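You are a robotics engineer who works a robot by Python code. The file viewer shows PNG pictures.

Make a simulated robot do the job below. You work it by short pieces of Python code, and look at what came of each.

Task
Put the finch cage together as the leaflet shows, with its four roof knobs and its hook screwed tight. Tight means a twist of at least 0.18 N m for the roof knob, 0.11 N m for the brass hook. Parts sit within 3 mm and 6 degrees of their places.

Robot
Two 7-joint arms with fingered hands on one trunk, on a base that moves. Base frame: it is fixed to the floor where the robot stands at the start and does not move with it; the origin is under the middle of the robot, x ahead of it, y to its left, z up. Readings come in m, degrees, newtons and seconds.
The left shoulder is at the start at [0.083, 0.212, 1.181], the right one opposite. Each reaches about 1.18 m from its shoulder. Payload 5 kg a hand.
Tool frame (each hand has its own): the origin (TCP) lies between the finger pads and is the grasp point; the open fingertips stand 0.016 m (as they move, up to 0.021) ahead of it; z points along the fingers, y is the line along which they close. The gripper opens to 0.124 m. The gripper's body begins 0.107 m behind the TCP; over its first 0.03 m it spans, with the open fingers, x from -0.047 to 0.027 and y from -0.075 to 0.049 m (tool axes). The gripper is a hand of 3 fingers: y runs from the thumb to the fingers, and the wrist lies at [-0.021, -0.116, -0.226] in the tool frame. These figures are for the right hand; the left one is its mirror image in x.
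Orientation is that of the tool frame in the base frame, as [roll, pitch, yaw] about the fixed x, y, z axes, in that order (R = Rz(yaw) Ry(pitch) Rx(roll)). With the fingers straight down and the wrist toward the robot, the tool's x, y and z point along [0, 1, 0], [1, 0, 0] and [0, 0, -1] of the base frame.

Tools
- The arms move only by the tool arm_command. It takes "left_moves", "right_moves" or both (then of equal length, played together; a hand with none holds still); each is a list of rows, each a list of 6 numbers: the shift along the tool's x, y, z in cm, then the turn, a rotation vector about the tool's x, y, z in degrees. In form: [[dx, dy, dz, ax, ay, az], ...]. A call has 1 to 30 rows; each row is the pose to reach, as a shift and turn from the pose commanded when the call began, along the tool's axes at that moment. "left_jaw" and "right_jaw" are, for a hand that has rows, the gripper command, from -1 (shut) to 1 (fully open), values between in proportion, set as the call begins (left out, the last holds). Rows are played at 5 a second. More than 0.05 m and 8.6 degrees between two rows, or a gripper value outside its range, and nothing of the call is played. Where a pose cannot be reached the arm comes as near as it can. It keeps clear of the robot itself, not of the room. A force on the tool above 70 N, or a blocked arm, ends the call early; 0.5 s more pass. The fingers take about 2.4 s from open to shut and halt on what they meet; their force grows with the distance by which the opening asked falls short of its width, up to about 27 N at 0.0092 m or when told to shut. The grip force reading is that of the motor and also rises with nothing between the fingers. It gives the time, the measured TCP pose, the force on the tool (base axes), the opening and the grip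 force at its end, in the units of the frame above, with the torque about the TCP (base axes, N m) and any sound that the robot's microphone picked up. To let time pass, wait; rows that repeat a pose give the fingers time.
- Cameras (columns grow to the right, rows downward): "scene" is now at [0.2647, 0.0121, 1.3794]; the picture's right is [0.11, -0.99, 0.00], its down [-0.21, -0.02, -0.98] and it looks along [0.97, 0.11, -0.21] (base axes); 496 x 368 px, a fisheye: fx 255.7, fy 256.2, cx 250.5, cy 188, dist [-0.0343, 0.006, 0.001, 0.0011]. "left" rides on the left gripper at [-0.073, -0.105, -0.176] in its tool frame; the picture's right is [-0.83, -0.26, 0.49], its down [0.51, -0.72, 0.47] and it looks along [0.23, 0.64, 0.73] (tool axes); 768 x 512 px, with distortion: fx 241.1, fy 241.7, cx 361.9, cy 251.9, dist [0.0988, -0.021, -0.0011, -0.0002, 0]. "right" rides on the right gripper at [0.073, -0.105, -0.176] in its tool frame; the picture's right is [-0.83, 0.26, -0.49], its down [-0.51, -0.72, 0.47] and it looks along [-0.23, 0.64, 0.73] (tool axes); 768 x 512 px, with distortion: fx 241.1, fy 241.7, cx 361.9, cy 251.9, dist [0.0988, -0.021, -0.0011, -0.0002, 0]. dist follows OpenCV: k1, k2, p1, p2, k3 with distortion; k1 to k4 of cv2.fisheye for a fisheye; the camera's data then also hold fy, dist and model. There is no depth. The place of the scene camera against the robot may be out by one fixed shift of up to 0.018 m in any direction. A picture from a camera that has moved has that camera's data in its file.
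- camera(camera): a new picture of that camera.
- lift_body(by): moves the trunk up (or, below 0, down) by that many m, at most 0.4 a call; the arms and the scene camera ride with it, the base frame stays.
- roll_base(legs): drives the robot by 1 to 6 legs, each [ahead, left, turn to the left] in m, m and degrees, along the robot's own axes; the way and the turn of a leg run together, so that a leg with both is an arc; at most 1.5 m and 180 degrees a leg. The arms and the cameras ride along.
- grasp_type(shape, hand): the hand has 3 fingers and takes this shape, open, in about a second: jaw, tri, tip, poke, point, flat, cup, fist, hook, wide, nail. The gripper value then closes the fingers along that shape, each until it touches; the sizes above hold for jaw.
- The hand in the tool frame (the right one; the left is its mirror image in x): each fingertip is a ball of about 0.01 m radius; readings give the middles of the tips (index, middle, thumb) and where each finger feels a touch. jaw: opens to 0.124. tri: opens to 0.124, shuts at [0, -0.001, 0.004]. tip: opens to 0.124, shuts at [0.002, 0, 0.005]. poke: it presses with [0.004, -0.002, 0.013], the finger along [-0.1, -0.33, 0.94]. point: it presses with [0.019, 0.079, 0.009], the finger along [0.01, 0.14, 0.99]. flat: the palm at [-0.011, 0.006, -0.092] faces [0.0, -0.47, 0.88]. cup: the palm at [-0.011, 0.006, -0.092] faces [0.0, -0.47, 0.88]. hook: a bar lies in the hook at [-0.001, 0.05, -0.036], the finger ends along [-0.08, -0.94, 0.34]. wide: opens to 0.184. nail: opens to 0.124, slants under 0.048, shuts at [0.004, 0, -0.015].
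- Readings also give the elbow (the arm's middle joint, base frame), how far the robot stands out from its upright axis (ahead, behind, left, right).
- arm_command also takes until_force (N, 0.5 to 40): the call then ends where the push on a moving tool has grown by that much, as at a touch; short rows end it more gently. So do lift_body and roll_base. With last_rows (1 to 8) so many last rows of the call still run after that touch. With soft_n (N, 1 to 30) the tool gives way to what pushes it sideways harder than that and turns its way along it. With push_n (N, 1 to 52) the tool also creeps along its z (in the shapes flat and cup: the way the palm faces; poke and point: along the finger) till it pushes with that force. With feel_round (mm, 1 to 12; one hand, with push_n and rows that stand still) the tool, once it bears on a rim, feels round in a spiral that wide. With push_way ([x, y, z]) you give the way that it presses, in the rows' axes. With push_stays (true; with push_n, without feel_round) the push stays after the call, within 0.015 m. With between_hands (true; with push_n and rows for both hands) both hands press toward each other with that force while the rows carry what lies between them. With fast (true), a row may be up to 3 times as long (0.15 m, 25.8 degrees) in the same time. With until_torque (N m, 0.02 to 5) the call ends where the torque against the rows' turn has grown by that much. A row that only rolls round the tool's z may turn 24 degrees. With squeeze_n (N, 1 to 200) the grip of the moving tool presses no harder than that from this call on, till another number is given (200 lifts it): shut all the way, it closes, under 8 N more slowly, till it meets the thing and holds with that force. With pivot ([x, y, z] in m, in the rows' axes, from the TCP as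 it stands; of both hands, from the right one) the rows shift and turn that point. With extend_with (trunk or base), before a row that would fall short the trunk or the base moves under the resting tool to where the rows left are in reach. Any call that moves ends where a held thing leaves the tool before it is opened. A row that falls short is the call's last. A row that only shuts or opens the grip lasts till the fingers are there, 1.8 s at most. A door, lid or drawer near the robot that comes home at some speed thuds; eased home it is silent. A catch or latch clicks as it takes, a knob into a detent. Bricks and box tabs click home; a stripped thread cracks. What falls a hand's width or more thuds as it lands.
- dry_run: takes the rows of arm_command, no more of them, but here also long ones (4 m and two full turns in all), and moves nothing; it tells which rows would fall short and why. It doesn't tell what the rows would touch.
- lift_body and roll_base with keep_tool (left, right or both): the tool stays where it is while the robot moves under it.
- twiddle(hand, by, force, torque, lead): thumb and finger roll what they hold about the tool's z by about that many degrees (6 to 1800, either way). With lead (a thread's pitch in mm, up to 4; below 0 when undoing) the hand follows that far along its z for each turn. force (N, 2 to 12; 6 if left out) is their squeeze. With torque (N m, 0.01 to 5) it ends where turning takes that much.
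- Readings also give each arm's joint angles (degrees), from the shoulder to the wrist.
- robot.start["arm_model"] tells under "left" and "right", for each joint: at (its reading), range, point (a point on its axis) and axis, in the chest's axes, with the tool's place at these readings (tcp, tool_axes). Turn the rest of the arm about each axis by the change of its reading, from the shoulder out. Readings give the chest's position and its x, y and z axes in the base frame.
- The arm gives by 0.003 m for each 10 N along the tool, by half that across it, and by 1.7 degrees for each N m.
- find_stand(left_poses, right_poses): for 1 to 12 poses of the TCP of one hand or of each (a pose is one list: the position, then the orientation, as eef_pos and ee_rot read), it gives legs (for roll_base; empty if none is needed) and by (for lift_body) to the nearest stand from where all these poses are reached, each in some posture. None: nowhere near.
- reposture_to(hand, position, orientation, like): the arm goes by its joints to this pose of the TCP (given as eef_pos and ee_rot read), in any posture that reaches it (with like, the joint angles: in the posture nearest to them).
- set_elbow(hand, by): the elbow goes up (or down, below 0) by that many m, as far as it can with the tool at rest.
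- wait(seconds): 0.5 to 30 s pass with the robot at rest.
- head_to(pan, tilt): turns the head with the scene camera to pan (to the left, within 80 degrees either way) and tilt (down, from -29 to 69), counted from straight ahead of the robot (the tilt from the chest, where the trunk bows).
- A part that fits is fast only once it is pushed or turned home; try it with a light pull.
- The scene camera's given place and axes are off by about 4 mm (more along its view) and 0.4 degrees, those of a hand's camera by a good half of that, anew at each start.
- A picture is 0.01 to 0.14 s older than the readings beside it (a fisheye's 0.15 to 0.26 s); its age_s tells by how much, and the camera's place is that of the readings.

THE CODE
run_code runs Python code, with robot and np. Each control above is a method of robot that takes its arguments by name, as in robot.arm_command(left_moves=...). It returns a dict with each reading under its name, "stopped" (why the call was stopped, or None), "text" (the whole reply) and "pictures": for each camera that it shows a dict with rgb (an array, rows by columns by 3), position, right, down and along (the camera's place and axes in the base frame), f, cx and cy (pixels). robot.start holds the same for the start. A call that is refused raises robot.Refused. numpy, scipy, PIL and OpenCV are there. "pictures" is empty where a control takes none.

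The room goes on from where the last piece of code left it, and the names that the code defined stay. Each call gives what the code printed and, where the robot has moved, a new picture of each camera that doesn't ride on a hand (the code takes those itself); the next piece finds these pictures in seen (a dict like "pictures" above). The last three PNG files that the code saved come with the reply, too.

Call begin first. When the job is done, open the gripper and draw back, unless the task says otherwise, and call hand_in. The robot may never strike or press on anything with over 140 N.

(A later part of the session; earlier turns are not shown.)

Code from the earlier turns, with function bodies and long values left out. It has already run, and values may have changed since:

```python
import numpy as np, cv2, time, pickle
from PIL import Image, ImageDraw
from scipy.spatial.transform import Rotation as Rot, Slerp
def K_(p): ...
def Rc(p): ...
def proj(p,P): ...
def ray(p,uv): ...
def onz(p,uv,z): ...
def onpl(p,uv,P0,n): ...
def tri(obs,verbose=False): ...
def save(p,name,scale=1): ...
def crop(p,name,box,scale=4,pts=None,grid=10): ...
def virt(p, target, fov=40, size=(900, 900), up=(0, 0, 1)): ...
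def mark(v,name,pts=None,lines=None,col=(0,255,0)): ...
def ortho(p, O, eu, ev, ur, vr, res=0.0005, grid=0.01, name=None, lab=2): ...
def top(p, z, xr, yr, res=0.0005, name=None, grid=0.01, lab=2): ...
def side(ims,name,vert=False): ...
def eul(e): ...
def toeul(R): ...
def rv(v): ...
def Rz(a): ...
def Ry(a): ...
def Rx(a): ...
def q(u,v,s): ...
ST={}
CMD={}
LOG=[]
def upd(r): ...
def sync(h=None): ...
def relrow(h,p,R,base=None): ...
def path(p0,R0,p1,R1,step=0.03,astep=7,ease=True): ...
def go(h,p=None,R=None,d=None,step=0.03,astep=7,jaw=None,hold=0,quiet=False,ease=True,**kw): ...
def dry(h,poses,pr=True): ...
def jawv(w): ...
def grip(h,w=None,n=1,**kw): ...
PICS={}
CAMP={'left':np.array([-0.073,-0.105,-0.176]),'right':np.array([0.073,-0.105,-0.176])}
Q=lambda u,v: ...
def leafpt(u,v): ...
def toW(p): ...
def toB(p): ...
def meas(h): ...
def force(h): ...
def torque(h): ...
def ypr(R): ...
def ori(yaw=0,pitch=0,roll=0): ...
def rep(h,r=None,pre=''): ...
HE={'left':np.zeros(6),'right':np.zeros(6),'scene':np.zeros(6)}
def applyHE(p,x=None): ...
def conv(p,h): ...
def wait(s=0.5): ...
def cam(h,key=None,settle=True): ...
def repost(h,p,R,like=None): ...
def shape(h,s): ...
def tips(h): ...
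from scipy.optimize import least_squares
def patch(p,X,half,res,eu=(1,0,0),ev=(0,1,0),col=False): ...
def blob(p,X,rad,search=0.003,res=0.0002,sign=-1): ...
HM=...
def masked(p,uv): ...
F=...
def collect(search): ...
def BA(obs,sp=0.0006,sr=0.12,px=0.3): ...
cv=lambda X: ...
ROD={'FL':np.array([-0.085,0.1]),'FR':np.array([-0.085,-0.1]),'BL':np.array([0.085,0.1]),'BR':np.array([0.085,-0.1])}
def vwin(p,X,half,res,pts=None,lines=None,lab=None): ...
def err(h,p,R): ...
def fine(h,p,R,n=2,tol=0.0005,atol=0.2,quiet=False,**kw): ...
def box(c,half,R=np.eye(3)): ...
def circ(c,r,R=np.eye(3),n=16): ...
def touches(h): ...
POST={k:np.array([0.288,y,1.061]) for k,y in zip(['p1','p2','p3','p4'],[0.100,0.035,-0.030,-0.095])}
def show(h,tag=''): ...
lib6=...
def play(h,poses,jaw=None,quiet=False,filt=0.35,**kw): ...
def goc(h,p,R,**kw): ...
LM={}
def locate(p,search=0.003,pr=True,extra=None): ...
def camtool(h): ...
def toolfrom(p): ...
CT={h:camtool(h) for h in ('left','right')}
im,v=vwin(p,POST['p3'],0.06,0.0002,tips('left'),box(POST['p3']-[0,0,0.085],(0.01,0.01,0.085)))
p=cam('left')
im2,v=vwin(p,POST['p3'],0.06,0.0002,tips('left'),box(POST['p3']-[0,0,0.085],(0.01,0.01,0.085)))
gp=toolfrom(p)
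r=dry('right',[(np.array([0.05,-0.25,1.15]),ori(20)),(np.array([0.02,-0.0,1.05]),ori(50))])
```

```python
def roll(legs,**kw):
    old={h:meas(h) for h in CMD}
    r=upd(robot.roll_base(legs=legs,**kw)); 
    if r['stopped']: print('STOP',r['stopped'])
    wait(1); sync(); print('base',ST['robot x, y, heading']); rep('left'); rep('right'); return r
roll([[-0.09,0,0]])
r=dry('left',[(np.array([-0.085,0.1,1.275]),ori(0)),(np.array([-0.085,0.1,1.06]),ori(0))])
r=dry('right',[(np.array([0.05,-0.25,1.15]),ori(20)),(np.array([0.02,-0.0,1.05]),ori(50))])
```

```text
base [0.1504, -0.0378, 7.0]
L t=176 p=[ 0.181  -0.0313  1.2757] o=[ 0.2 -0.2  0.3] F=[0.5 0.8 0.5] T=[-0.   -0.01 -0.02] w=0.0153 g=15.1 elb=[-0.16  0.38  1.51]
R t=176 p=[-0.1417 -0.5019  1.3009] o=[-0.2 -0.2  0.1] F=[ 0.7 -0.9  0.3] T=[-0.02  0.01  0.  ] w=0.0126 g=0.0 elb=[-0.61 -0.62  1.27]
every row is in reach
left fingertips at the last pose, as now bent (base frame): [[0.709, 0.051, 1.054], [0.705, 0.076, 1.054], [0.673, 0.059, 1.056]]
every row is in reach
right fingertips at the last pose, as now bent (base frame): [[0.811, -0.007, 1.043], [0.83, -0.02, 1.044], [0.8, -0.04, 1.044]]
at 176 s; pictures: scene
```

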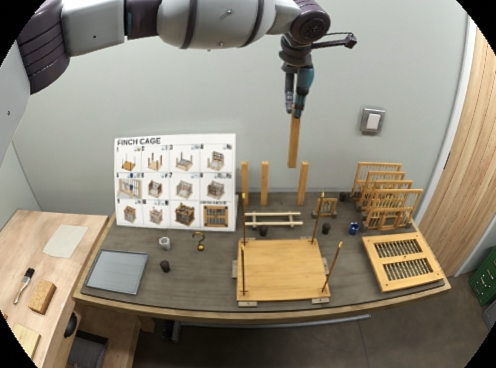

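```python
lib7 = r'''
def Tmul(A,B): return (A[0]+A[1]@B[0],A[1]@B[1])
def Tinv(A): return (-A[1].T@A[0],A[1].T)
def Tapp(A,P): return np.array(P,float)@A[1].T+A[0]
I3=(np.zeros(3),np.eye(3))
def bedges(lo,hi,skip=None):
    lo=np.array(lo,float);hi=np.array(hi,float);E=[]
    for ax in range(3):
        o=[i for i in range(3) if i!=ax]
        for s1 in (0,1):
            for s2 in (0,1):
                a=lo.copy(); a[o[0]]=(lo,hi)[s1][o[0]]; a[o[1]]=(lo,hi)[s2][o[1]]; b=a.copy(); b[ax]=hi[ax]
                n1=np.zeros(3);n1[o[0]]=2*s1-1;n2=np.zeros(3);n2[o[1]]=2*s2-1
                E.append((a,b,n1,n2,ax))
    return E
def vis(E,T,p,sil=False):
    c=Tapp(Tinv(T),p['position']); out=[]
    for a,b,n1,n2,ax in E:
        v=c-(a+b)/2; v/=np.linalg.norm(v); f1,f2=n1@v,n2@v
        if sil and not (f1*f2<0): continue
        if max(f1,f2)>0.03: out.append((a,b))
    return out
def wl(E,T,p,sil=False): return [(Tapp(T,a),Tapp(T,b)) for a,b in vis(E,T,p,sil)]
def edgefit(views,E,T0,sig=(2,2,2,1,1,1),searches=(3,2,1.2),ds=0.003,sil=False,keep=None,pr=True,thr=4,usemask=True):
    # views: list of (pic, parent transform); T0 object in parent; sig: mm and degrees in object axes
    sg=np.array(sig,float)*np.array([1e-3]*3+[np.pi/180]*3); x=np.zeros(6)
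    mk=lambda x:Tmul(T0,(x[:3],Rot.from_rotvec(x[3:]).as_matrix()))
    for sr in searches:
        D=[]
        for p,Tp in views:
            T=Tmul(Tp,mk(x)); img=p['rgb'].astype(np.float32); H,Wd=img.shape[:2]
            Ps=[];Ds=[]
            for a,b in vis(E,T,p,sil):
                L=np.linalg.norm(b-a); n=max(1,int(L/ds))
                for t in (np.arange(n)+.5)/n:
                    P_=a+(b-a)*t
                    if keep is None or keep(P_,p): Ps.append(P_); Ds.append((b-a)/L)
            if not Ps: continue
            Ps=np.array(Ps);Ds=np.array(Ds)
            u=proj(p,Tapp(T,Ps)); t=proj(p,Tapp(T,Ps+Ds*0.0005))-u; tl=np.linalg.norm(t,axis=1); t/=tl[:,None]+1e-12; nn=np.stack([-t[:,1],t[:,0]],1)
            ok=(u[:,0]>4)&(u[:,0]<Wd-5)&(u[:,1]>4)&(u[:,1]<H-5)
            if usemask: ok&=np.array([not masked(p,v) for v in u])
            s=np.arange(-sr-0.75,sr+0.76,0.125); prof=0
            for k in (-1,0,1):
                G=u[:,None]+s[None,:,None]*nn[:,None]+k*0.8*t[:,None]
                prof=prof+cv2.remap(img,G[...,0].astype(np.float32),G[...,1].astype(np.float32),cv2.INTER_CUBIC)/3
            gr=np.linalg.norm(prof[:,8:]-prof[:,:-8],axis=2); sc=s[4:-4]
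            pk=(gr[:,1:-1]>=gr[:,2:])&(gr[:,1:-1]>=gr[:,:-2]); sco=np.where(pk,np.sqrt(gr[:,1:-1])*np.exp(-0.5*(sc[1:-1]/sr)**2),0)
            j=sco.argmax(1); st=gr[np.arange(len(j)),j+1]; ok&=(sco.max(1)>0)&(st>thr)
            if ok.sum(): D.append((p,Tp,Ps[ok],(u+sc[j+1][:,None]*nn)[ok],nn[ok],np.minimum(st[ok]/25,1)))
        def fun(x):
            T=mk(x); return np.concatenate([((proj(p,Tapp(Tmul(Tp,T),Ps))-U)*nn).sum(1)*w/0.35 for p,Tp,Ps,U,nn,w in D]+[x/sg])
        s_=least_squares(fun,x,loss='soft_l1',x_scale=sg); x=s_.x
    if pr: print('fit n',[len(d[2]) for d in D],'med px %.2f'%(np.median(np.abs(s_.fun[:-6]))*0.35),'d',np.round(x[:3]*1000,2),np.round(np.degrees(x[3:]),2))
    return mk(x)
def pT(T,tag=''): print(tag,np.round(T[0]*1000,1),np.round(Rot.from_matrix(T[1]).as_euler('xyz',degrees=True),2))
'''
open('lib7.py','w').write(lib7); exec(lib7)
EP=bedges((-0.01,-0.01,0),(0.01,0.01,0.17))
Tin=Tmul(Tinv(gp),(np.array([0.288,-0.030,0.891]),np.eye(3))); pT(Tin)
goc('left',(-0.085,0.1,1.27),ori(0))
go('right',(0.0,-0.25,1.17),ori(30,10),quiet=True)
r=dry('right',[(np.array([0.05,0.0,1.14]),ori(70,35))])
if 'every row' in r['text']: goc('right',(0.05,0.0,1.14),ori(70,35))
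pl=locate(cam('left','i1')); pr_=locate(cam('right','i1r',False))
Tl=toolfrom(pl); print(Tl[0],ypr(Tl[1]))
T=Tmul(Tl,Tin)
def showpost(T,pics,rod,name='v1.png'):
    rows=[]
    for p in pics:
        X=np.array([*rod,1.09])
        a=vwin(p,T[0]+[0,0,0.06],0.12,0.0005,[X],wl(EP,T,p))[0]
        b=vwin(p,T[0],0.03,0.000125,[X],wl(EP,T,p))[0]
        rows.append(side([a,b],None))
    side(rows,name,True)
Tn=edgefit([(pl,Tl),(pr_,Tl)],EP,Tin,sig=(3,3,1,1.5,1.5,2),sil=True)
T=Tmul(Tl,Tn); pT(T)
showpost(T,[pl,pr_],ROD['FL'])
```

```text
[  0.5  -1.1 162.3] [-179.73   -0.31   90.12]
L t=179 p=[-0.0854  0.1009  1.27  ] o=[-0.  -0.1 -0. ] F=[ 0.6  0.5 -0.3] T=[-0.   -0.01 -0.02] w=0.0148 g=14.7 elb=[-0.26  0.56  1.54] |left_touch: [[-0.0098, 0.0087, 0.0044], [0.0089, 0.0088, 0.0054], [-0.0007, -0.011, 0.004]]
every row is in reach
right fingertips at the last pose, as now bent (base frame): [[0.835, -0.004, 1.144], [0.857, -0.009, 1.145], [0.837, -0.033, 1.126]]
R t=185 p=[0.0501 0.001  1.1394] o=[  0.4 -35.1  69.9] F=[-0.2 -0.2 -1.1] T=[-0.01  0.01  0.03] w=0.0126 g=0.1 elb=[-0.31 -0.53  1.27]
loc left [('s1', 0.1), ('s2', 0.2), ('s3', 0.1), ('s4', 0.0), ('s5', 0.2), ('s6', 0.2), ('knot', 0.1), ('h1', 0.0), ('h3', 0.5), ('p1', 0.1), ('p2', 0.1)] [ 0.5  0.2 -0.7] [-0.06  0.   -0.04]
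loc right [('s1', 0.0), ('s3', 0.1), ('s5', 0.1), ('p2', 0.2), ('p4', 0.1)] [ 0.1 -0.  -0.2] [-0.11 -0.01  0.04]
[-0.0851  0.0997  1.2699] [0.0855 0.0375 0.0066]
fit n [82, 90] med px 0.16 d [-3.37  0.16  0.97] [ 0.33  0.85 16.69]
 [ -89.7  100.5 1108.6] [ 0.89  1.02 16.58]
at 186 s; pictures: scene, v1.png
```

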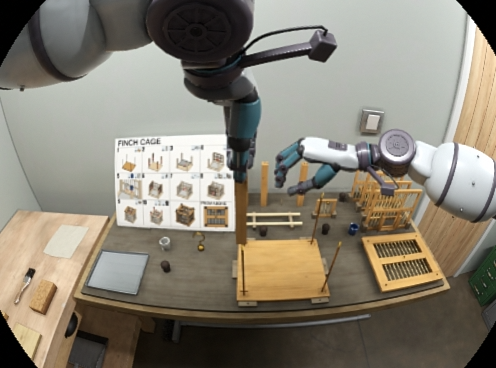

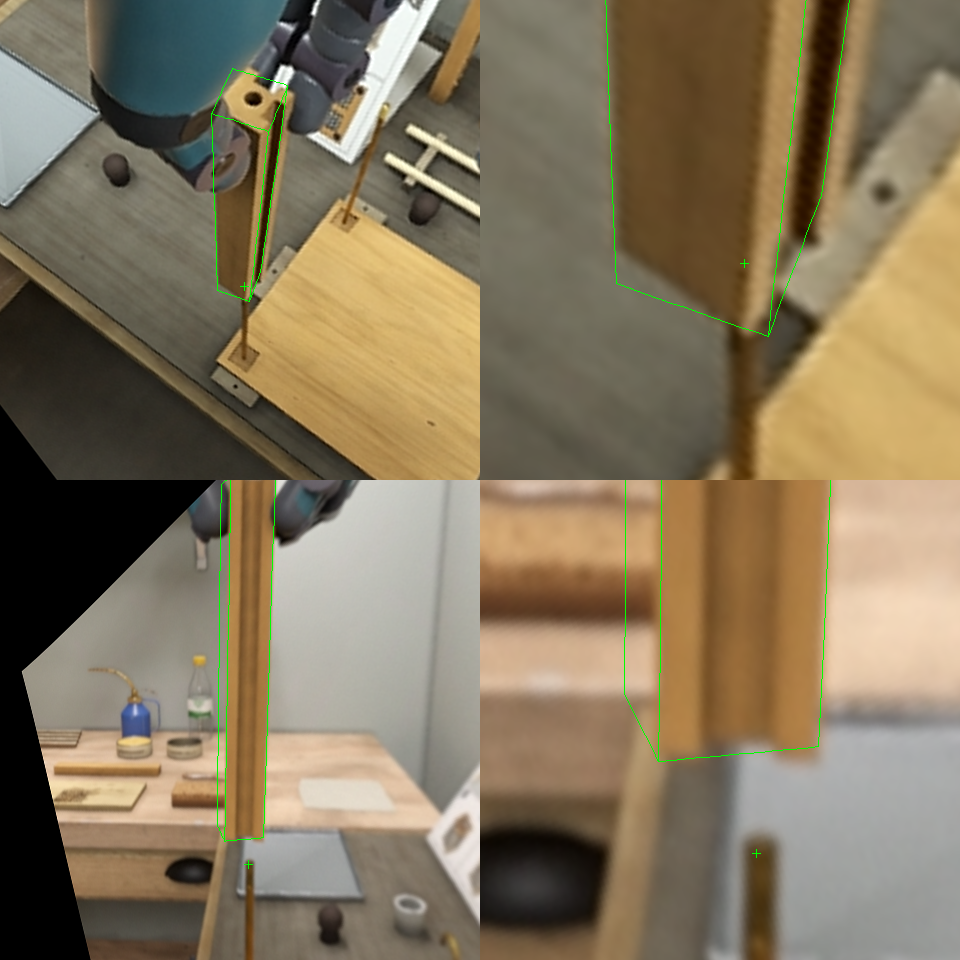

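```python
lib8 = r'''
class Model:
    def __init__(s,boxes,edges=None,ds=0.003,auto=True):
        s.B=[(np.array(a,float),np.array(b,float)) for a,b in boxes]; s.E=[]
        if auto:
            for lo,hi in s.B: s.E+=[(e[0],e[1]) for e in bedges(lo,hi)]
        Ps=[];Ds=[]
        for a,b in s.E:
            L=np.linalg.norm(b-a); n=max(1,int(round(L/ds)))
            for t in (np.arange(n)+.5)/n: Ps.append(a+(b-a)*t); Ds.append((b-a)/L)
        Ps=np.array(Ps).reshape(-1,3);Ds=np.array(Ds).reshape(-1,3)
        # keep only convex edges of the union: exactly one of four quadrants filled
        k=[]
        for P_,D_ in zip(Ps,Ds):
            o=[i for i in range(3) if abs(D_[i])<.5]; c=0
            for s1 in (-1,1):
                for s2 in (-1,1):
                    X=P_.copy(); X[o[0]]+=s1*1e-4; X[o[1]]+=s2*1e-4
                    c+=any(((X>lo)&(X<hi)).all() for lo,hi in s.B)
            k.append(c==1)
        Ps=list(Ps[k]);Ds=list(Ds[k])
        for a,b in (edges or []):
            a=np.array(a,float);b=np.array(b,float)
            L=np.linalg.norm(b-a); n=max(1,int(round(L/ds)))
            for t in (np.arange(n)+.5)/n: Ps.append(a+(b-a)*t); Ds.append((b-a)/L)
        s.P=np.array(Ps); s.D=np.array(Ds); s.ds=ds
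    def visible(s,T,p):
        c=Tapp(Tinv(T),p['position']); V=c-s.P; V[np.abs(V)<1e-9]=1e-9; ok=np.ones(len(s.P),bool)
        for lo,hi in s.B:
            t1=(lo+2e-5-s.P)/V; t2=(hi-2e-5-s.P)/V
            tn=np.minimum(t1,t2).max(1); tf=np.maximum(t1,t2).min(1)
            ok&=~((tn<tf)&(tf>0)&(tn<1))
        return ok
    def pts(s,T,p): return Tapp(T,s.P[s.visible(T,p)])
def hmask(p):
    if 'hm' not in p:
        m=np.zeros(p['rgb'].shape[:2],np.uint8)
        if p['cam'] in HM:
            cv2.fillPoly(m,[HM[p['cam']].astype(np.int32)],1)
            c=p['rgb'].astype(int); wood=(c[...,0]-c[...,2]>45)&(c[...,0]>90)
            m[cv2.dilate(wood.astype(np.uint8),np.ones((3,3)))>0]=0
            x=slice(0,300) if p['cam']=='left' else slice(424,768)
            m2=np.zeros_like(m); cv2.fillPoly(m2,[HM[p['cam']].astype(np.int32)],1); m[:,x]=m2[:,x]
        p['hm']=m>0
    return p['hm']
def inimg(p,u,usemask=True):
    H,Wd=p['rgb'].shape[:2]; ok=(u[:,0]>4)&(u[:,0]<Wd-5)&(u[:,1]>4)&(u[:,1]<H-5)
    if usemask:
        i=np.clip(np.round(u).astype(int),0,[Wd-1,H-1]); ok&=~hmask(p)[i[:,1],i[:,0]]
    return ok
def geo(M,T,p,keep,usemask=True):
    v=M.visible(T,p)
    if keep is not None: v&=keep(M.P)
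    Ps,Ds=M.P[v],M.D[v]
    if len(Ps)==0: return Ps,None,None,None
    u=proj(p,Tapp(T,Ps)); t=proj(p,Tapp(T,Ps+Ds*0.0005))-u; t/=np.linalg.norm(t,axis=1)[:,None]+1e-12
    ok=inimg(p,u,usemask); nn=np.stack([-t[:,1],t[:,0]],1)
    return Ps[ok],u[ok],t[ok],nn[ok]
def samp(img,G): return cv2.remap(img,G[...,0].astype(np.float32),G[...,1].astype(np.float32),cv2.INTER_CUBIC)
def score(views,M,T0,keep=None):
    S=0
    for p,Tp in views:
        if 'f32' not in p: p['f32']=p['rgb'].astype(np.float32)
        Ps,u,t,nn=geo(M,Tmul(Tp,T0),p,keep)
        if len(Ps)==0: continue
        S+=np.sqrt(np.linalg.norm(samp(p['f32'],(u+0.7*nn)[None])[0]-samp(p['f32'],(u-0.7*nn)[None])[0],axis=1)).mean()
    return S
def fit(views,M,T0,sig=(2,2,2,1,1,1),searches=(2,1.3,1),keep=None,pr=True,thr=4,usemask=True,piv=(0,0,0)):
    sg=np.array(sig,float)*np.array([1e-3]*3+[np.pi/180]*3); x=np.zeros(6); piv=np.array(piv,float)
    def mk(x):
        R=Rot.from_rotvec(x[3:]).as_matrix(); return Tmul(T0,(x[:3]+piv-R@piv,R))
    for sr in searches:
        D=[]
        for p,Tp in views:
            img=p['rgb'].astype(np.float32)
            Ps,u,t,nn=geo(M,Tmul(Tp,mk(x)),p,keep,usemask)
            if len(Ps)==0: continue
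            s=np.arange(-sr-0.75,sr+0.76,0.125); prof=0
            for k in (-1,0,1): prof=prof+samp(img,u[:,None]+s[None,:,None]*nn[:,None]+k*0.8*t[:,None])/3
            gr=np.linalg.norm(prof[:,8:]-prof[:,:-8],axis=2); sc=s[4:-4]
            pk=(gr[:,1:-1]>=gr[:,2:])&(gr[:,1:-1]>=gr[:,:-2]); sco=np.where(pk,np.sqrt(gr[:,1:-1])*np.exp(-0.5*(sc[1:-1]/sr)**2),0)
            j=sco.argmax(1); st=gr[np.arange(len(j)),j+1]; ok=(sco.max(1)>0)&(st>thr)
            if ok.sum(): D.append((p,Tp,Ps[ok],(u+sc[j+1][:,None]*nn)[ok],nn[ok],np.minimum(st[ok]/25,1),len(ok)))
        def fun(x):
            T=mk(x); return np.concatenate([((proj(p,Tapp(Tmul(Tp,T),Ps))-U)*nn).sum(1)*w/0.35 for p,Tp,Ps,U,nn,w,_ in D]+[x/sg*2])
        s_=least_squares(fun,x,loss='soft_l1',x_scale=sg); x=s_.x
    if pr: print('fit n',[(len(d[2]),d[6]) for d in D],'med px %.2f'%(np.median(np.abs(s_.fun[:-6]))*0.35),'d',np.round(x[:3]*1000,2),np.round(np.degrees(x[3:]),2))
    return mk(x)
def coarse(views,M,T0,axes,piv=(0,0,0),keep=None):
    import itertools
    piv=np.array(piv,float); best=(-1,None,None)
    for vals in itertools.product(*axes.values()):
        x=np.zeros(6)
        for k,v in zip(axes,vals): x[k]=v
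        R=rv(x[3:]); T=Tmul(T0,(x[:3]*1e-3+piv-R@piv,R)); s=score(views,M,T,keep)
        if s>best[0]: best=(s,T,x)
    print('coarse',round(best[0],2),best[2]); return best[1]
def dots(p,X,half,res,P_,extra=None,lab=None):
    im,v=vwin(p,X,half,res,extra,None,lab); d=ImageDraw.Draw(im)
    if len(P_):
        for x,y in proj(v,P_): d.rectangle([x-.5,y-.5,x+.5,y+.5],fill=(0,255,0))
    return im
'''
open('lib8.py','w').write(lib8); exec(lib8)
gw=0.0043
MP=Model([((-0.01,-0.006,0),(0.006,0.01,0.17)),((-0.01,-0.01,0),(-gw,-0.006,0.17)),((gw,-0.01,0),(0.01,-gw,0.17)),((0.006,gw,0),(0.01,0.01,0.17)),((gw,-0.006,0),(0.006,0,0.17))],ds=0.003)
def showpost(T,pics,rod,name='v1.png'):
    rows=[]
    for p in pics:
        X=np.array([*rod,1.09])
        rows.append(side([dots(p,T[0]+[0,0,0.07],0.11,0.00045,MP.pts(T,p),[X]),dots(p,T[0],0.03,0.000125,MP.pts(T,p),[X])],None))
    side(rows,name,True)
def fitpost(views,Tin):
    T1=coarse(views,MP,Tin,{3:np.arange(-3,3.1,0.3),4:np.arange(-3,3.1,0.3)},piv=(0,0,0.158))
    return fit(views,MP,T1,sig=(1,1,1,1,1,2),piv=(0,0,0.158))
Tn=fitpost([(pl,Tl)],Tin); pT(Tmul(Tl,Tn),'own only')
Tn=fitpost([(pl,Tl),(pr_,Tl)],Tin)
T=Tmul(Tl,Tn); pT(T)
showpost(T,[pl,pr_],ROD['FL'])
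```

```text
coarse 8.89 [ 0.   0.   0.  -0.3  0.6  0. ]
fit n [(303, 304)] med px 0.13 d [ 0.95 -0.37 -0.75] [0.56 0.22 0.47]
own only [ -87.7  100.7 1106.9] [0.62 1.16 0.35]
coarse 13.64 [ 0.  0.  0. -0. -0.  0.]
fit n [(303, 304), (233, 244)] med px 0.17 d [ 1.29 -0.19 -1.25] [0.27 0.85 0.5 ]
 [ -87.4  100.9 1106.4] [0.63 1.19 0.39]
at 186 s; pictures: v1.png
```

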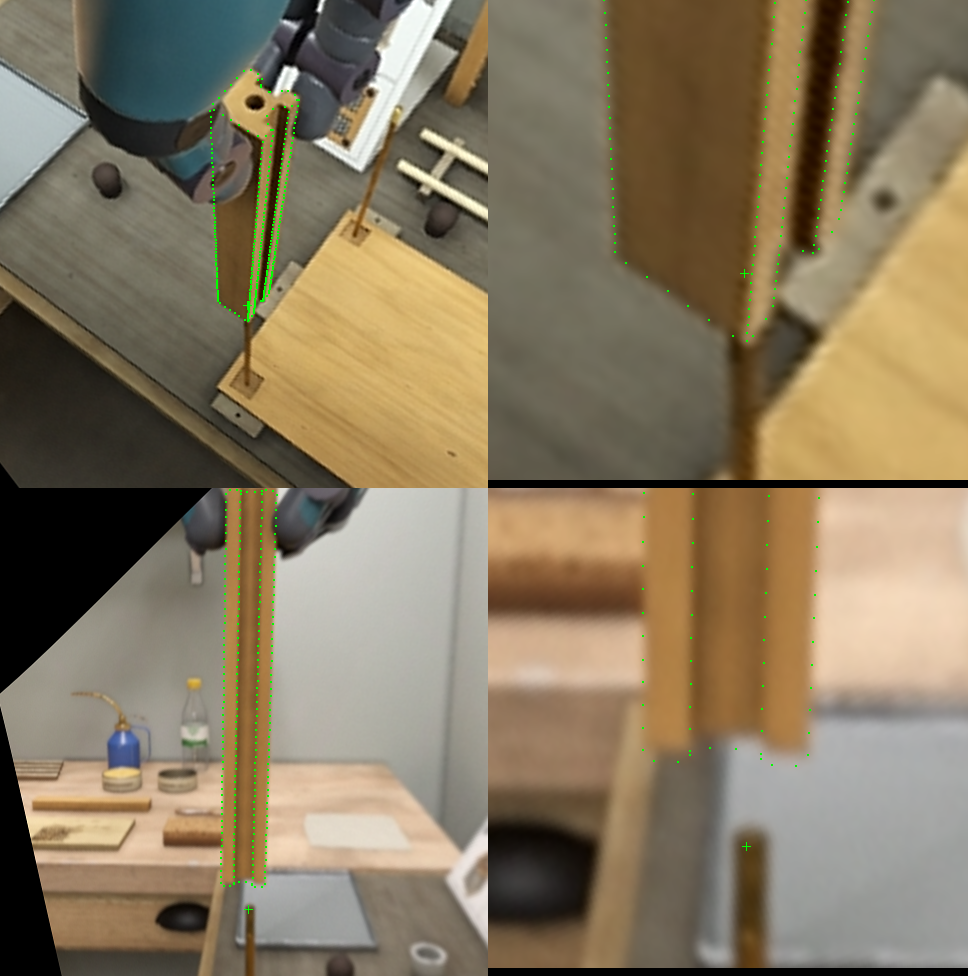

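```python
PL=0.1685
MP=Model([((-0.01,-0.006,0),(0.006,0.01,PL)),((-0.01,-0.01,0),(-gw,-0.006,PL)),((gw,-0.01,0),(0.01,-gw,PL)),((0.006,gw,0),(0.01,0.01,PL)),((gw,-0.006,0),(0.006,0,PL))],ds=0.003)
Tin=fit([(pl,Tl),(pr_,Tl)],MP,Tmul(Tn,(np.array([0,0,0.0015]),np.eye(3))),sig=(1,1,1,1,1,2),piv=(0,0,0.158))
def put(h,Tin,Tt,**kw):
    p_,R_=Tmul(Tt,Tinv(Tin)); return go(h,p_,R_,**kw)
CMD['left']=Tl
put('left',Tin,(np.array([*ROD['FL'],1.098]),np.eye(3)),filt=0,step=0.005)
pl=locate(cam('left')); pr_=locate(cam('right',None,False)); Tl=toolfrom(pl)
Tin=fit([(pl,Tl),(pr_,Tl)],MP,Tin,sig=(1,1,1,1,1,2),piv=(0,0,0.158)); T=Tmul(Tl,Tin); pT(T)
showpost(T,[pl,pr_],ROD['FL'])
```

```text
fit n [(298, 299), (231, 240)] med px 0.14 d [-0.01  0.    0.06] [-0.01  0.01  0.08]
L t=186 p=[-0.0857  0.1017  1.2617] o=[-0.7 -1.3 -0.3] F=[ 0.3 -0.1 -0.6] T=[-0.   -0.02 -0.01] w=0.0149 g=15.4 elb=[-0.26  0.56  1.54] |left_touch: [[-0.0111, 0.0092, 0.0041], [0.0092, 0.0093, 0.0046], [-0.0014, -0.0106, 0.0033]]
loc left [('s1', 0.1), ('s2', 0.2), ('s3', 0.1), ('s4', 0.2), ('s5', 0.1), ('s6', 0.2), ('knot', 0.0), ('h1', 0.0), ('h3', 0.5), ('p1', 0.1), ('p2', 0.2)] [ 0.6 -0.2 -0.2] [-0.05 -0.01 -0.05]
loc right [('s1', 0.0), ('s3', 0.1), ('s5', 0.1), ('p2', 0.2), ('p4', 0.1)] [ 0.1  0.1 -0.2] [-0.1  -0.01  0.05]
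fit n [(298, 299), (237, 240)] med px 0.15 d [ 0.62  0.29 -0.59] [0.02 0.1  0.02]
 [ -83.8  101.  1097.7] [-0.12 -0.03  0.22]
at 187 s; pictures: scene, v1.png
```

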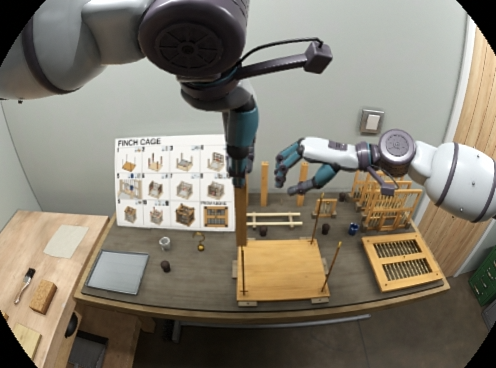

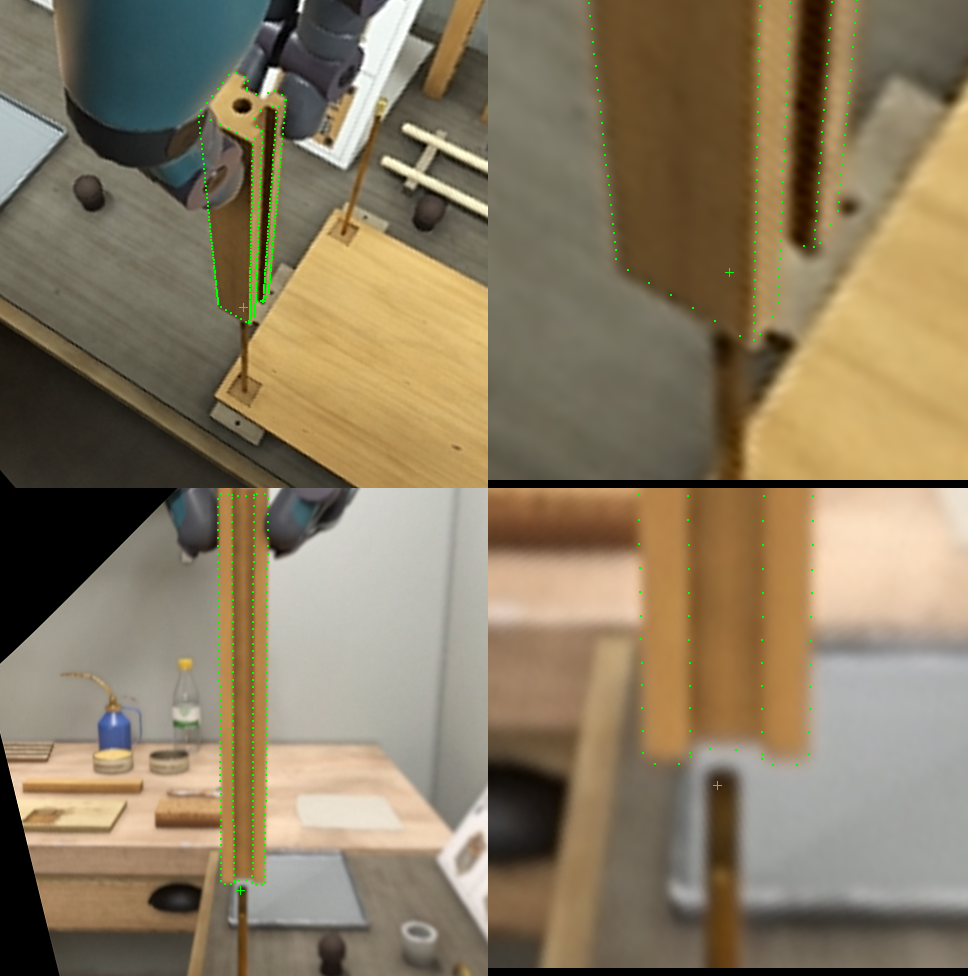

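```python
CMD['left']=Tl
go('left',d=(-0.0007,-0.0007,-0.002),filt=0,quiet=True)
r=go('left',d=(0,0,-0.022),step=0.002,until_force=3,filt=0,ease=False)
pl=locate(cam('left'),pr=False); pr_=locate(cam('right',None,False),pr=False); Tl=toolfrom(pl)
Tin=fit([(pl,Tl),(pr_,Tl)],MP,Tin,sig=(1,1,1,1,1,2),piv=(0,0,0.158)); T=Tmul(Tl,Tin); pT(T)
showpost(T,[pl,pr_],ROD['FL'])
```

```text
L t=190 p=[-0.0855  0.1005  1.2353] o=[-0.7 -1.3 -0.3] F=[ 0.3  0.1 -1.3] T=[ 0.02 -0.   -0.01] w=0.0149 g=14.9 elb=[-0.26  0.56  1.53] |left_touch: [[-0.0111, 0.0095, 0.0048], [0.0094, 0.0094, 0.005], [-0.0012, -0.0112, 0.0027]]
fit n [(291, 292), (235, 242)] med px 0.14 d [-0.5  -0.29  0.4 ] [ 0.   -0.12 -0.21]
 [ -85.2   99.9 1073.7] [-0.06 -0.07  0.02]
at 191 s; pictures: scene, v1.png
```

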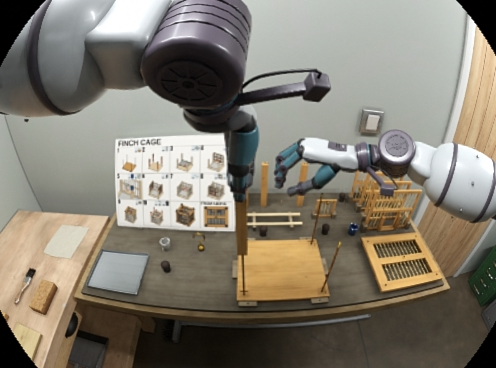

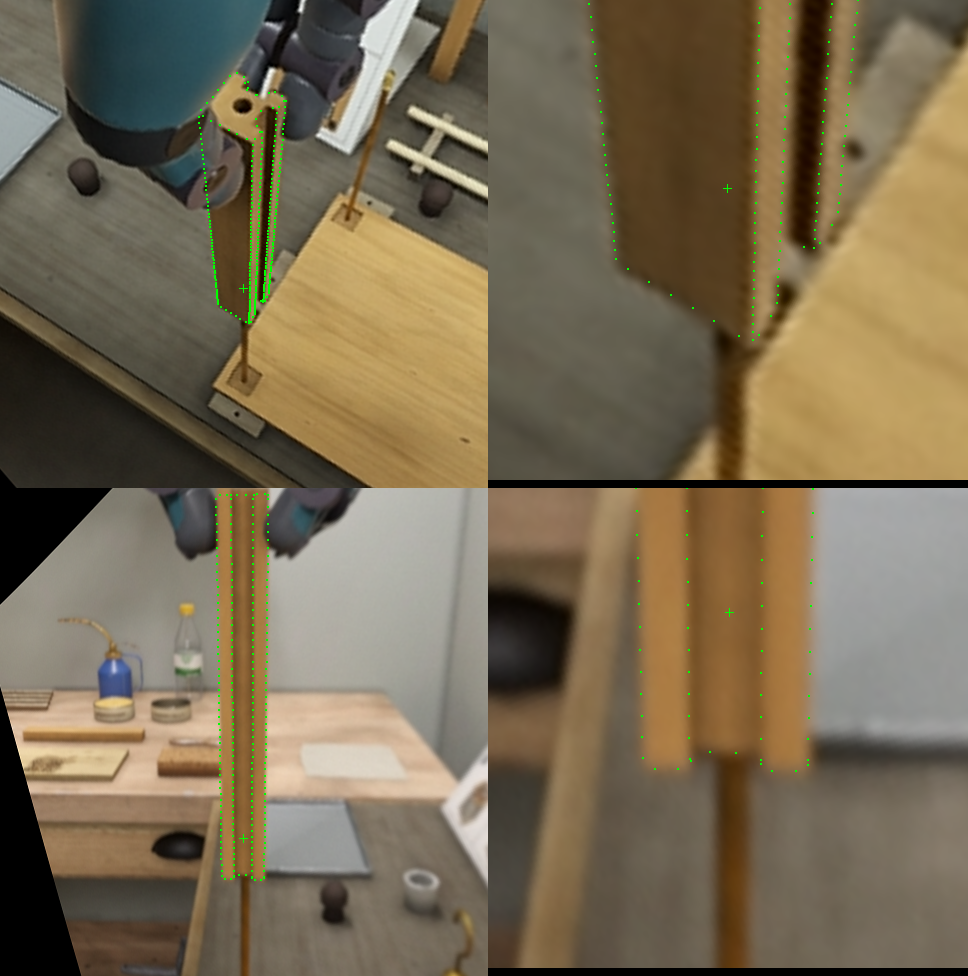

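```python
r=go('left',d=(0,0,0.912-T[0][2]),step=0.005,until_force=5,filt=0,ease=False)
pl=locate(cam('left'),pr=False); Tl=toolfrom(pl)
Tin=fit([(pl,Tl)],MP,Tin,sig=(1,1,0.3,1,1,2),piv=(0,0,0.158)); T=Tmul(Tl,Tin); pT(T)
im1=dots(pl,T[0],0.03,0.000125,[])
if not r['stopped']:
    r=go('left',d=(0,0,-0.016),step=0.0015,until_force=5,filt=0,ease=False)
pl=locate(cam('left'),pr=False); Tl=toolfrom(pl); pr_=locate(cam('right',None,False),pr=False)
Tin=fit([(pl,Tl),(pr_,Tl)],MP,Tin,sig=(1,1,1,1,1,2),piv=(0,0,0.158)); T=Tmul(Tl,Tin); pT(T); rep('left')
side([im1,dots(pl,T[0],0.03,0.000125,[]),dots(pr_,T[0],0.03,0.000125,[])],'v1.png')
```

```text
L t=197 p=[-0.0882  0.102   1.0971] o=[-0.7 -1.3 -0.3] F=[-0.5  2.6 -0.6] T=[ 0.02 -0.03  0.02] w=0.0128 g=12.5 elb=[-0.21  0.55  1.46] STOP:stopped in row 30 (left hand): the force on the tool changed by as much as was asked; the commanded pose now lies on the row's line, as far along as the tool got |left_touch: [[-0.0123, 0.0097, 0.0049], [0.0047, 0.0062, 0.0033], [-0.0027, -0.008, 0.0025]] |stopped in row 30 (left hand): the force on the tool changed by as much as was asked; the commanded pose now lies on the row's line, as far along as the tool got
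fit n [(236, 280)] med px 0.20 d [-0.44 -1.18 -0.03] [ 1.25 -0.32  4.93]
 [-86.1 102.9 934.7] [ 1.14 -0.44  4.91]
fit n [(243, 277), (112, 264)] med px 0.18 d [-0.78 -0.67  0.96] [ 0.58 -0.94 -0.06]
 [-84.4 104.1 935.7] [ 1.73 -1.37  4.84]
L t=198 p=[-0.0879  0.1021  1.097 ] o=[-0.7 -1.3 -0.3] F=[0.2 2.6 0.1] T=[-0.01 -0.01  0.01] w=0.0117 g=15.2 elb=[-0.21  0.55  1.46]
at 198 s; pictures: scene, v1.png
```

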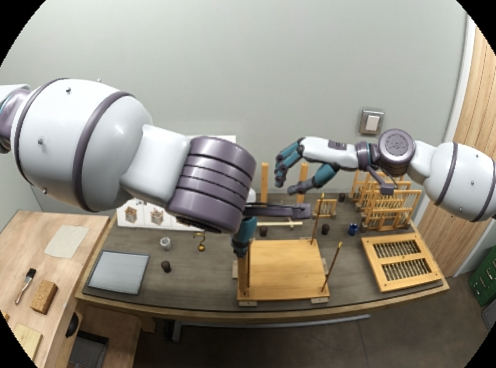

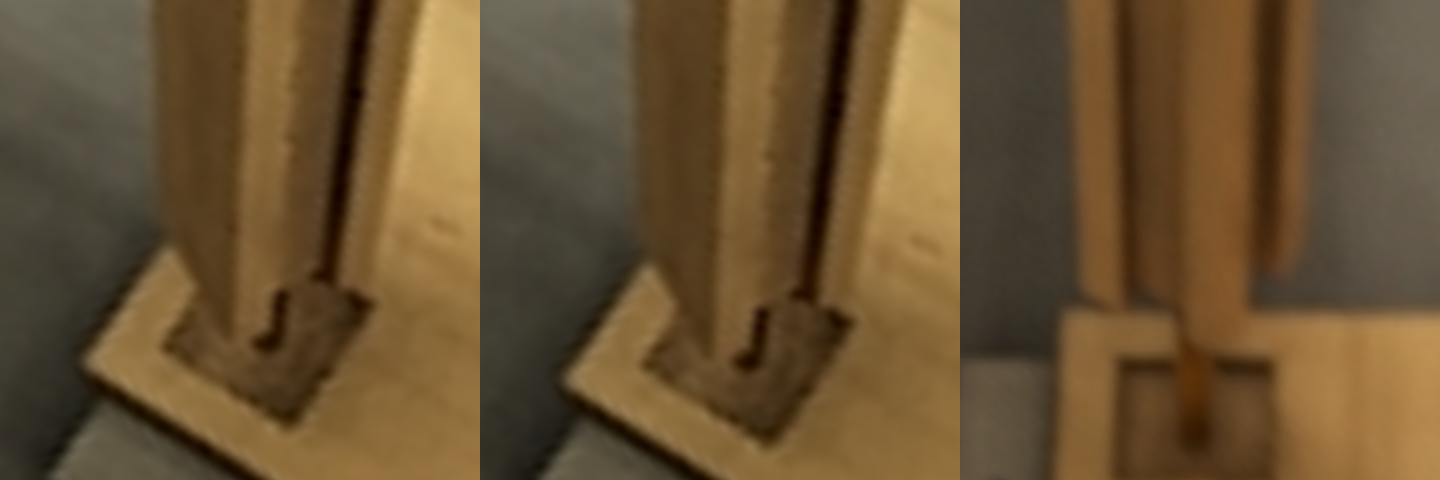

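```python
print(Tl[0],ypr(Tl[1]),CMD['left'][0],ypr(CMD['left'][1]),ST['left_fingertips'],ST['left_joint angles'])
T0=(np.array([*ROD['FL'],0.935]),np.eye(3))
T1=coarse([(pl,I3),(pr_,I3)],MP,T0,{5:np.arange(-60,30,2.)})
T=fit([(pl,I3),(pr_,I3)],MP,T1,sig=(1,1,2,.5,.5,4)); pT(T)
showpost(T,[pl,pr_],ROD['FL'])
print(LOG[-1])
```

```text
[-0.0878  0.1015  1.0968] [-0.6311 -1.2112 -0.2519] [-0.0882  0.102   1.0971] [-0.7002 -1.2999 -0.3041] [[-0.0127, 0.0164, 0.0042], [0.0129, 0.0065, 0.0018], [0.0012, -0.015, 0.0029]] [134.3, 37.1, -113.2, 136.9, 58.4, -77.3, 106.1]
coarse 11.39 [ 0.  0.  0.  0.  0. 20.]
fit n [(245, 261), (251, 324)] med px 0.22 d [-1.28 -0.14  1.69] [ 0.49 -0.06  3.91]
 [-86.2  99.4 936.7] [ 0.48 -0.07 23.91]
time: 197.2
left_eef_pos: [0.6881, 0.0618, 1.0971]
left_ee_rot: [178.7, 0.7, 97.1]
left_wrist_force: [-0.8, 2.5, -0.6]
left_ft_torque: [0.02, -0.03, 0.02]
left_gripper_width: 0.0128
left_grip_force: 12.5
left_shape: tri
left_fingertips: [[-0.0127, 0.0164, 0.0042], [0.0127, 0.0092, 0.0035], [0.0, -0.0151, 0.0022]]
left_touch: [[-0.0123, 0.0097, 0.0049], [0.0047, 0.0062, 0.0033], [-0.0027, -0.008, 0.0025]]
left_joint angles: [134.2, 37.1, -113.2, 136.9, 58.4, -77.3, 106.1]
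left_elbow: [0.5111, 0.487, 1.461]
right_eef_pos: [0.8395, -0.0199, 1.1434]
right_ee_rot: [144.9, -0.3, 167.4]
right_wrist_force: [0.8, 0.2, -0.4]
right_ft_torque: [-0.02, 0.02, -0.02]
right_gripper_width: 0.0126
right_grip_force: 0.0
right_shape: jaw
right_fingertips: [[0.0087, 0.016, 0.005], [-0.0154, 0.0157, 0.004], [-0.0007, -0.0168, 0.0043]]
right_joint angles: [101.6, 59.6, -85.2, 110.3, 132.9, -25.9, -50.9]
right_elbow: [0.5456, -0.6002, 1.2723]
left joints allow a turn about the tool's z of: [260.0, -80.0]
trunk travel left (down, up): [-0.497, 0.067]
robot x, y, heading: [0.1504, -0.0379, 7.0]
stands out: [0.724, 0.26, 0.562, 0.689]
chest position: [0.1832, -0.0326, 1.3151]
chest axes: [[0.9319, 0.1161, -0.3437], [-0.1237, 0.9923, -0.0003], [0.3411, 0.0428, 0.9391]]
head pan, tilt: [0.0, 35.0]
stopped in row 30 (left hand): the force on the tool changed by as much as was asked; the commanded pose now lies on the row's line, as far along as the tool got
at 198 s; pictures: v1.png
```

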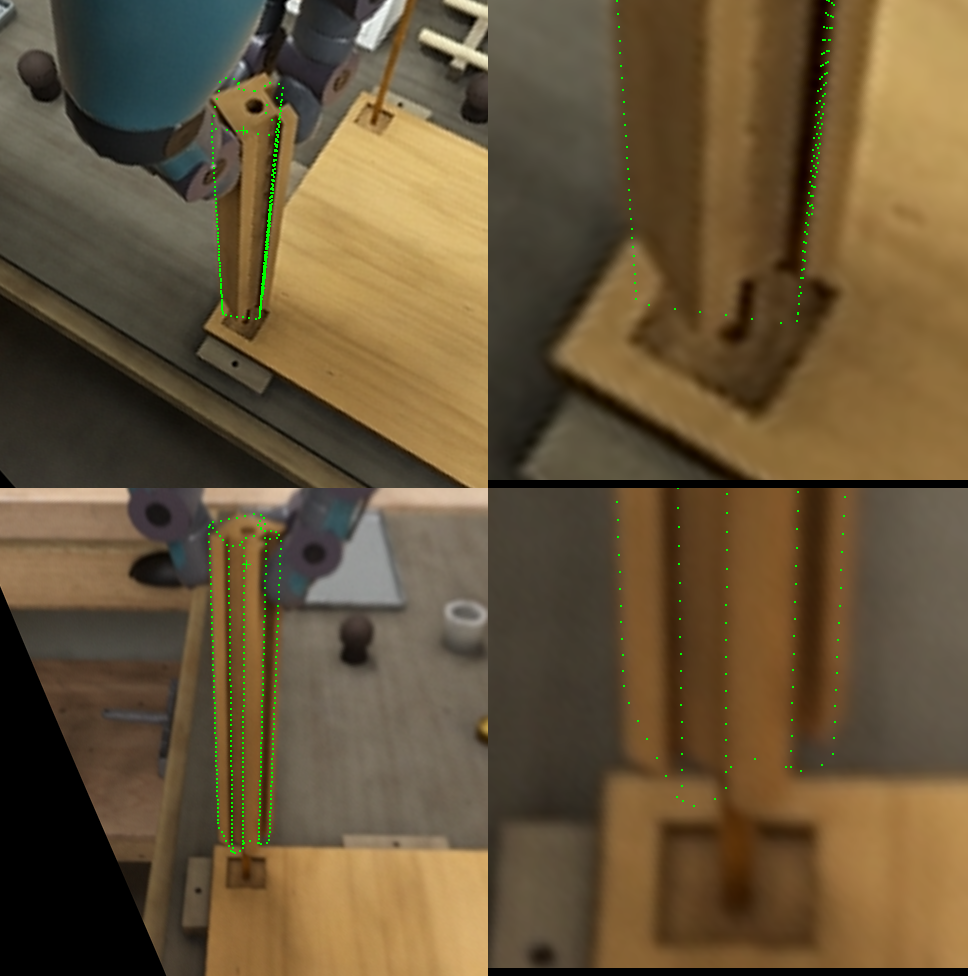

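```python
T1=coarse([(pl,I3),(pr_,I3)],MP,T0,{5:np.arange(-55,-10,1.5),2:[-2,0,2]})
T=fit([(pl,I3),(pr_,I3)],MP,T1,sig=(1,1,2,.5,.5,4)); pT(T)
showpost(T,[pl,pr_],ROD['FL'])
Tin=Tmul(Tinv(Tl),T); pT(Tin)
```

```text
coarse 10.43 [  0.   0.  -2.   0.   0. -25.]
fit n [(287, 291), (359, 433)] med px 0.15 d [-0.11 -0.31  2.55] [ 0.77  0.59 -2.17]
 [-85.2  99.8 935.5] [  0.76   0.6  -27.17]
 [  0.1  -0.9 161.3] [-179.23   -1.97  116.91]
at 198 s; pictures: v1.png
```

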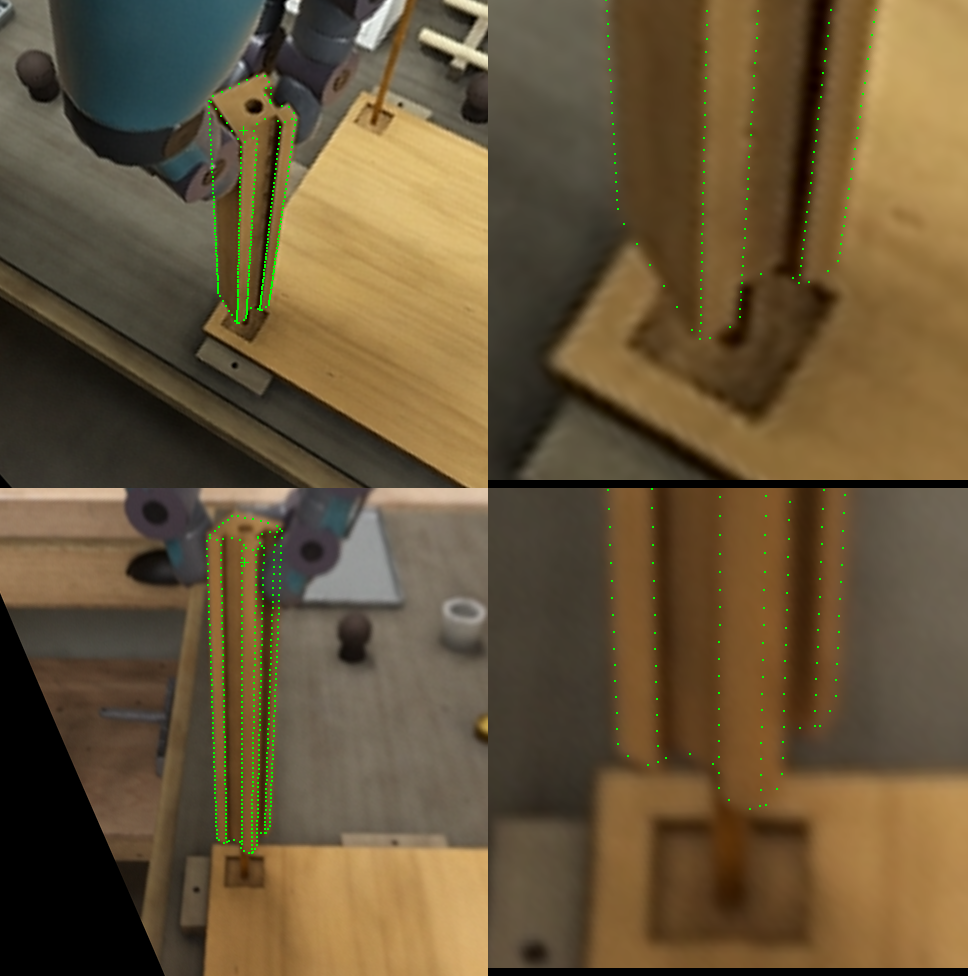

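```python
CMD['left']=Tl
put('left',Tin,(np.array([*ROD['FL'],0.930]),np.eye(3)),filt=0,step=0.005,astep=3)
def look2(h,Tin,sig=(1,1,1,1,1,4),both=True):
    o='right' if h=='left' else 'left'
    a=locate(cam(h),pr=False); Tl=toolfrom(a); V=[(a,Tl)]
    if both: V.append((locate(cam(o,None,False),pr=False),Tl))
    Tin=fit(V,MP,Tin,sig=sig,piv=(0,0,0.158)); T=Tmul(Tl,Tin); pT(T,'post'); print('tool',Tl[0],ypr(Tl[1])); return Tl,Tin,T,[v[0] for v in V]
Tl,Tin,T,pp=look2('left',Tin); showpost(T,pp,ROD['FL'])
```

```text
L t=201 p=[-0.0905  0.1032  1.0905] o=[-1.5 -1.5 26.8] F=[-0.4  1.8  0. ] T=[-0.01  0.02  0.04] w=0.0088 g=15.3 elb=[-0.17  0.49  1.46] |left_touch: [[-0.0116, 0.0111, 0.0041], [0.0056, 0.0013, 0.0019], [-0.005, -0.0084, 0.0031]]
fit n [(290, 292), (255, 263)] med px 0.13 d [ 1.56 -0.63  0.1 ] [0.15 0.17 1.76]
post [-83.9  99.9 930.2] [0.3  0.03 1.53]
tool [-0.0901  0.1022  1.0913] [-1.5041 -1.5918 26.7104]
at 202 s; pictures: scene, v1.png
```

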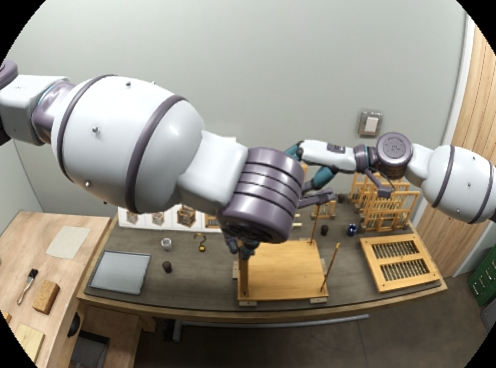

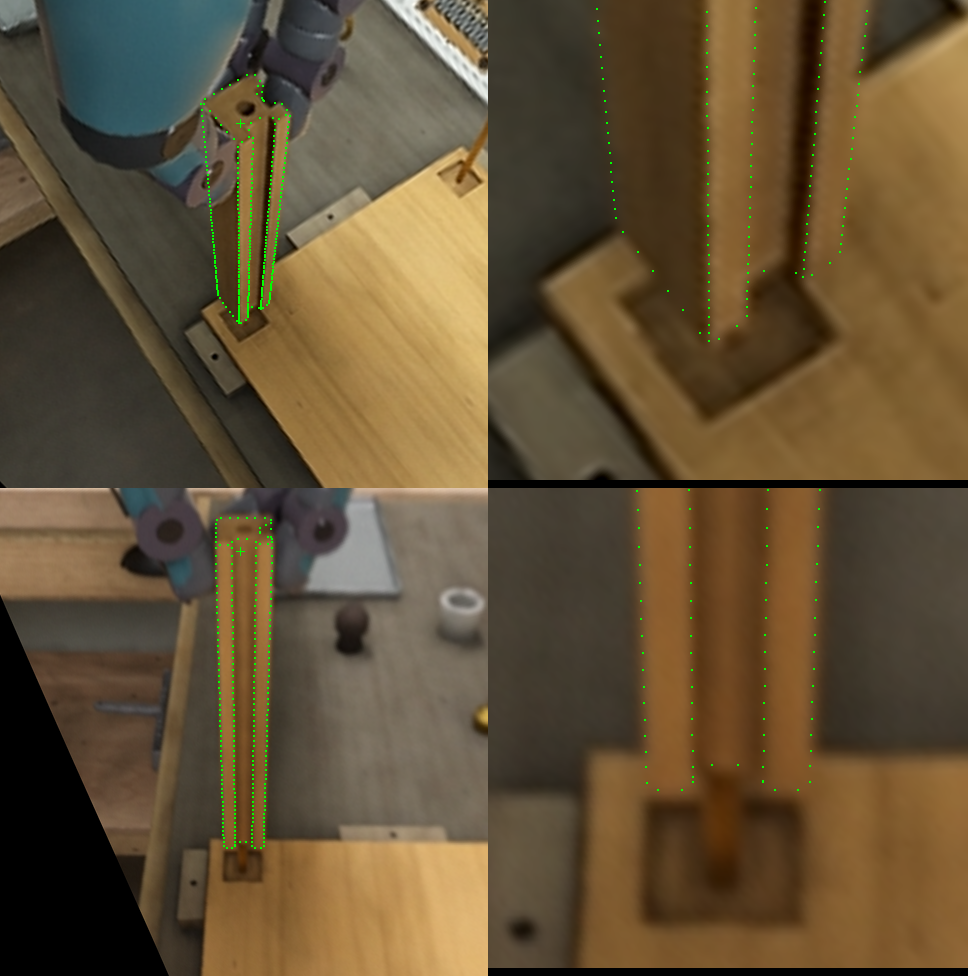

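```python
CMD['left']=Tl
r=go('left',d=(0,0,-0.021),R=Rz(-1.5)@Tl[1],step=0.003,until_force=5,filt=0,ease=False)
Tl,Tin,T,pp=look2('left',Tin)
if abs(np.degrees(np.arctan2(T[1][1,0],T[1][0,0])))<1.5 and not r['stopped']:
    r=go('left',d=(0,0,-0.012),step=0.001,until_force=5,filt=0,ease=False)
    Tl,Tin,T,pp=look2('left',Tin)
rep('left'); showpost(T,pp,ROD['FL'])
```

```text
L t=204 p=[-0.0897  0.1018  1.0698] o=[-1.6 -1.5 25.2] F=[-0.6  1.8  0.7] T=[ 0.02 -0.01  0.  ] w=0.0083 g=14.7 elb=[-0.17  0.49  1.45] |left_touch: [[-0.0115, 0.0103, 0.0051], [0.0055, 0.003, 0.0013], [-0.0043, -0.0066, 0.004]]
fit n [(284, 286), (256, 263)] med px 0.13 d [-0.48  0.07  0.5 ] [-0.31  0.23 -0.57]
post [-85.   98.8 909.4] [-0.04  0.34 -0.51]
tool [-0.0898  0.1021  1.07  ] [-1.501  -1.5151 25.2379]
L t=206 p=[-0.0899  0.1032  1.0668] o=[-1.7 -1.6 25.3] F=[-0.6  0.5 -0.2] T=[ 0.03  0.01 -0.01] w=0.0069 g=15.0 elb=[-0.17  0.49  1.44] STOP:stopped in row 9 (left hand): the force on the tool changed by as much as was asked; the commanded pose now lies on the row's line, as far along as the tool got |left_touch: [[-0.0108, 0.0102, 0.0052], [0.0057, 0.0017, 0.0021], [-0.0044, -0.0084, 0.0038]] |stopped in row 9 (left hand): the force on the tool changed by as much as was asked; the commanded pose now lies on the row's line, as far along as the tool got
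fit n [(274, 279), (257, 266)] med px 0.12 d [-0.14 -0.13  0.24] [ 0.04 -0.34 -0.5 ]
post [-83.9  98.9 906.4] [ 0. -0. -1.]
tool [-0.0895  0.1022  1.0667] [-1.4936 -1.5193 25.2402]
L t=207 p=[-0.0899  0.1032  1.0668] o=[-1.6 -1.5 25.2] F=[0.  1.1 1.2] T=[ 0.04 -0.01  0.03] w=0.0069 g=15.2 elb=[-0.17  0.49  1.44]
at 207 s; pictures: scene, v1.png
```

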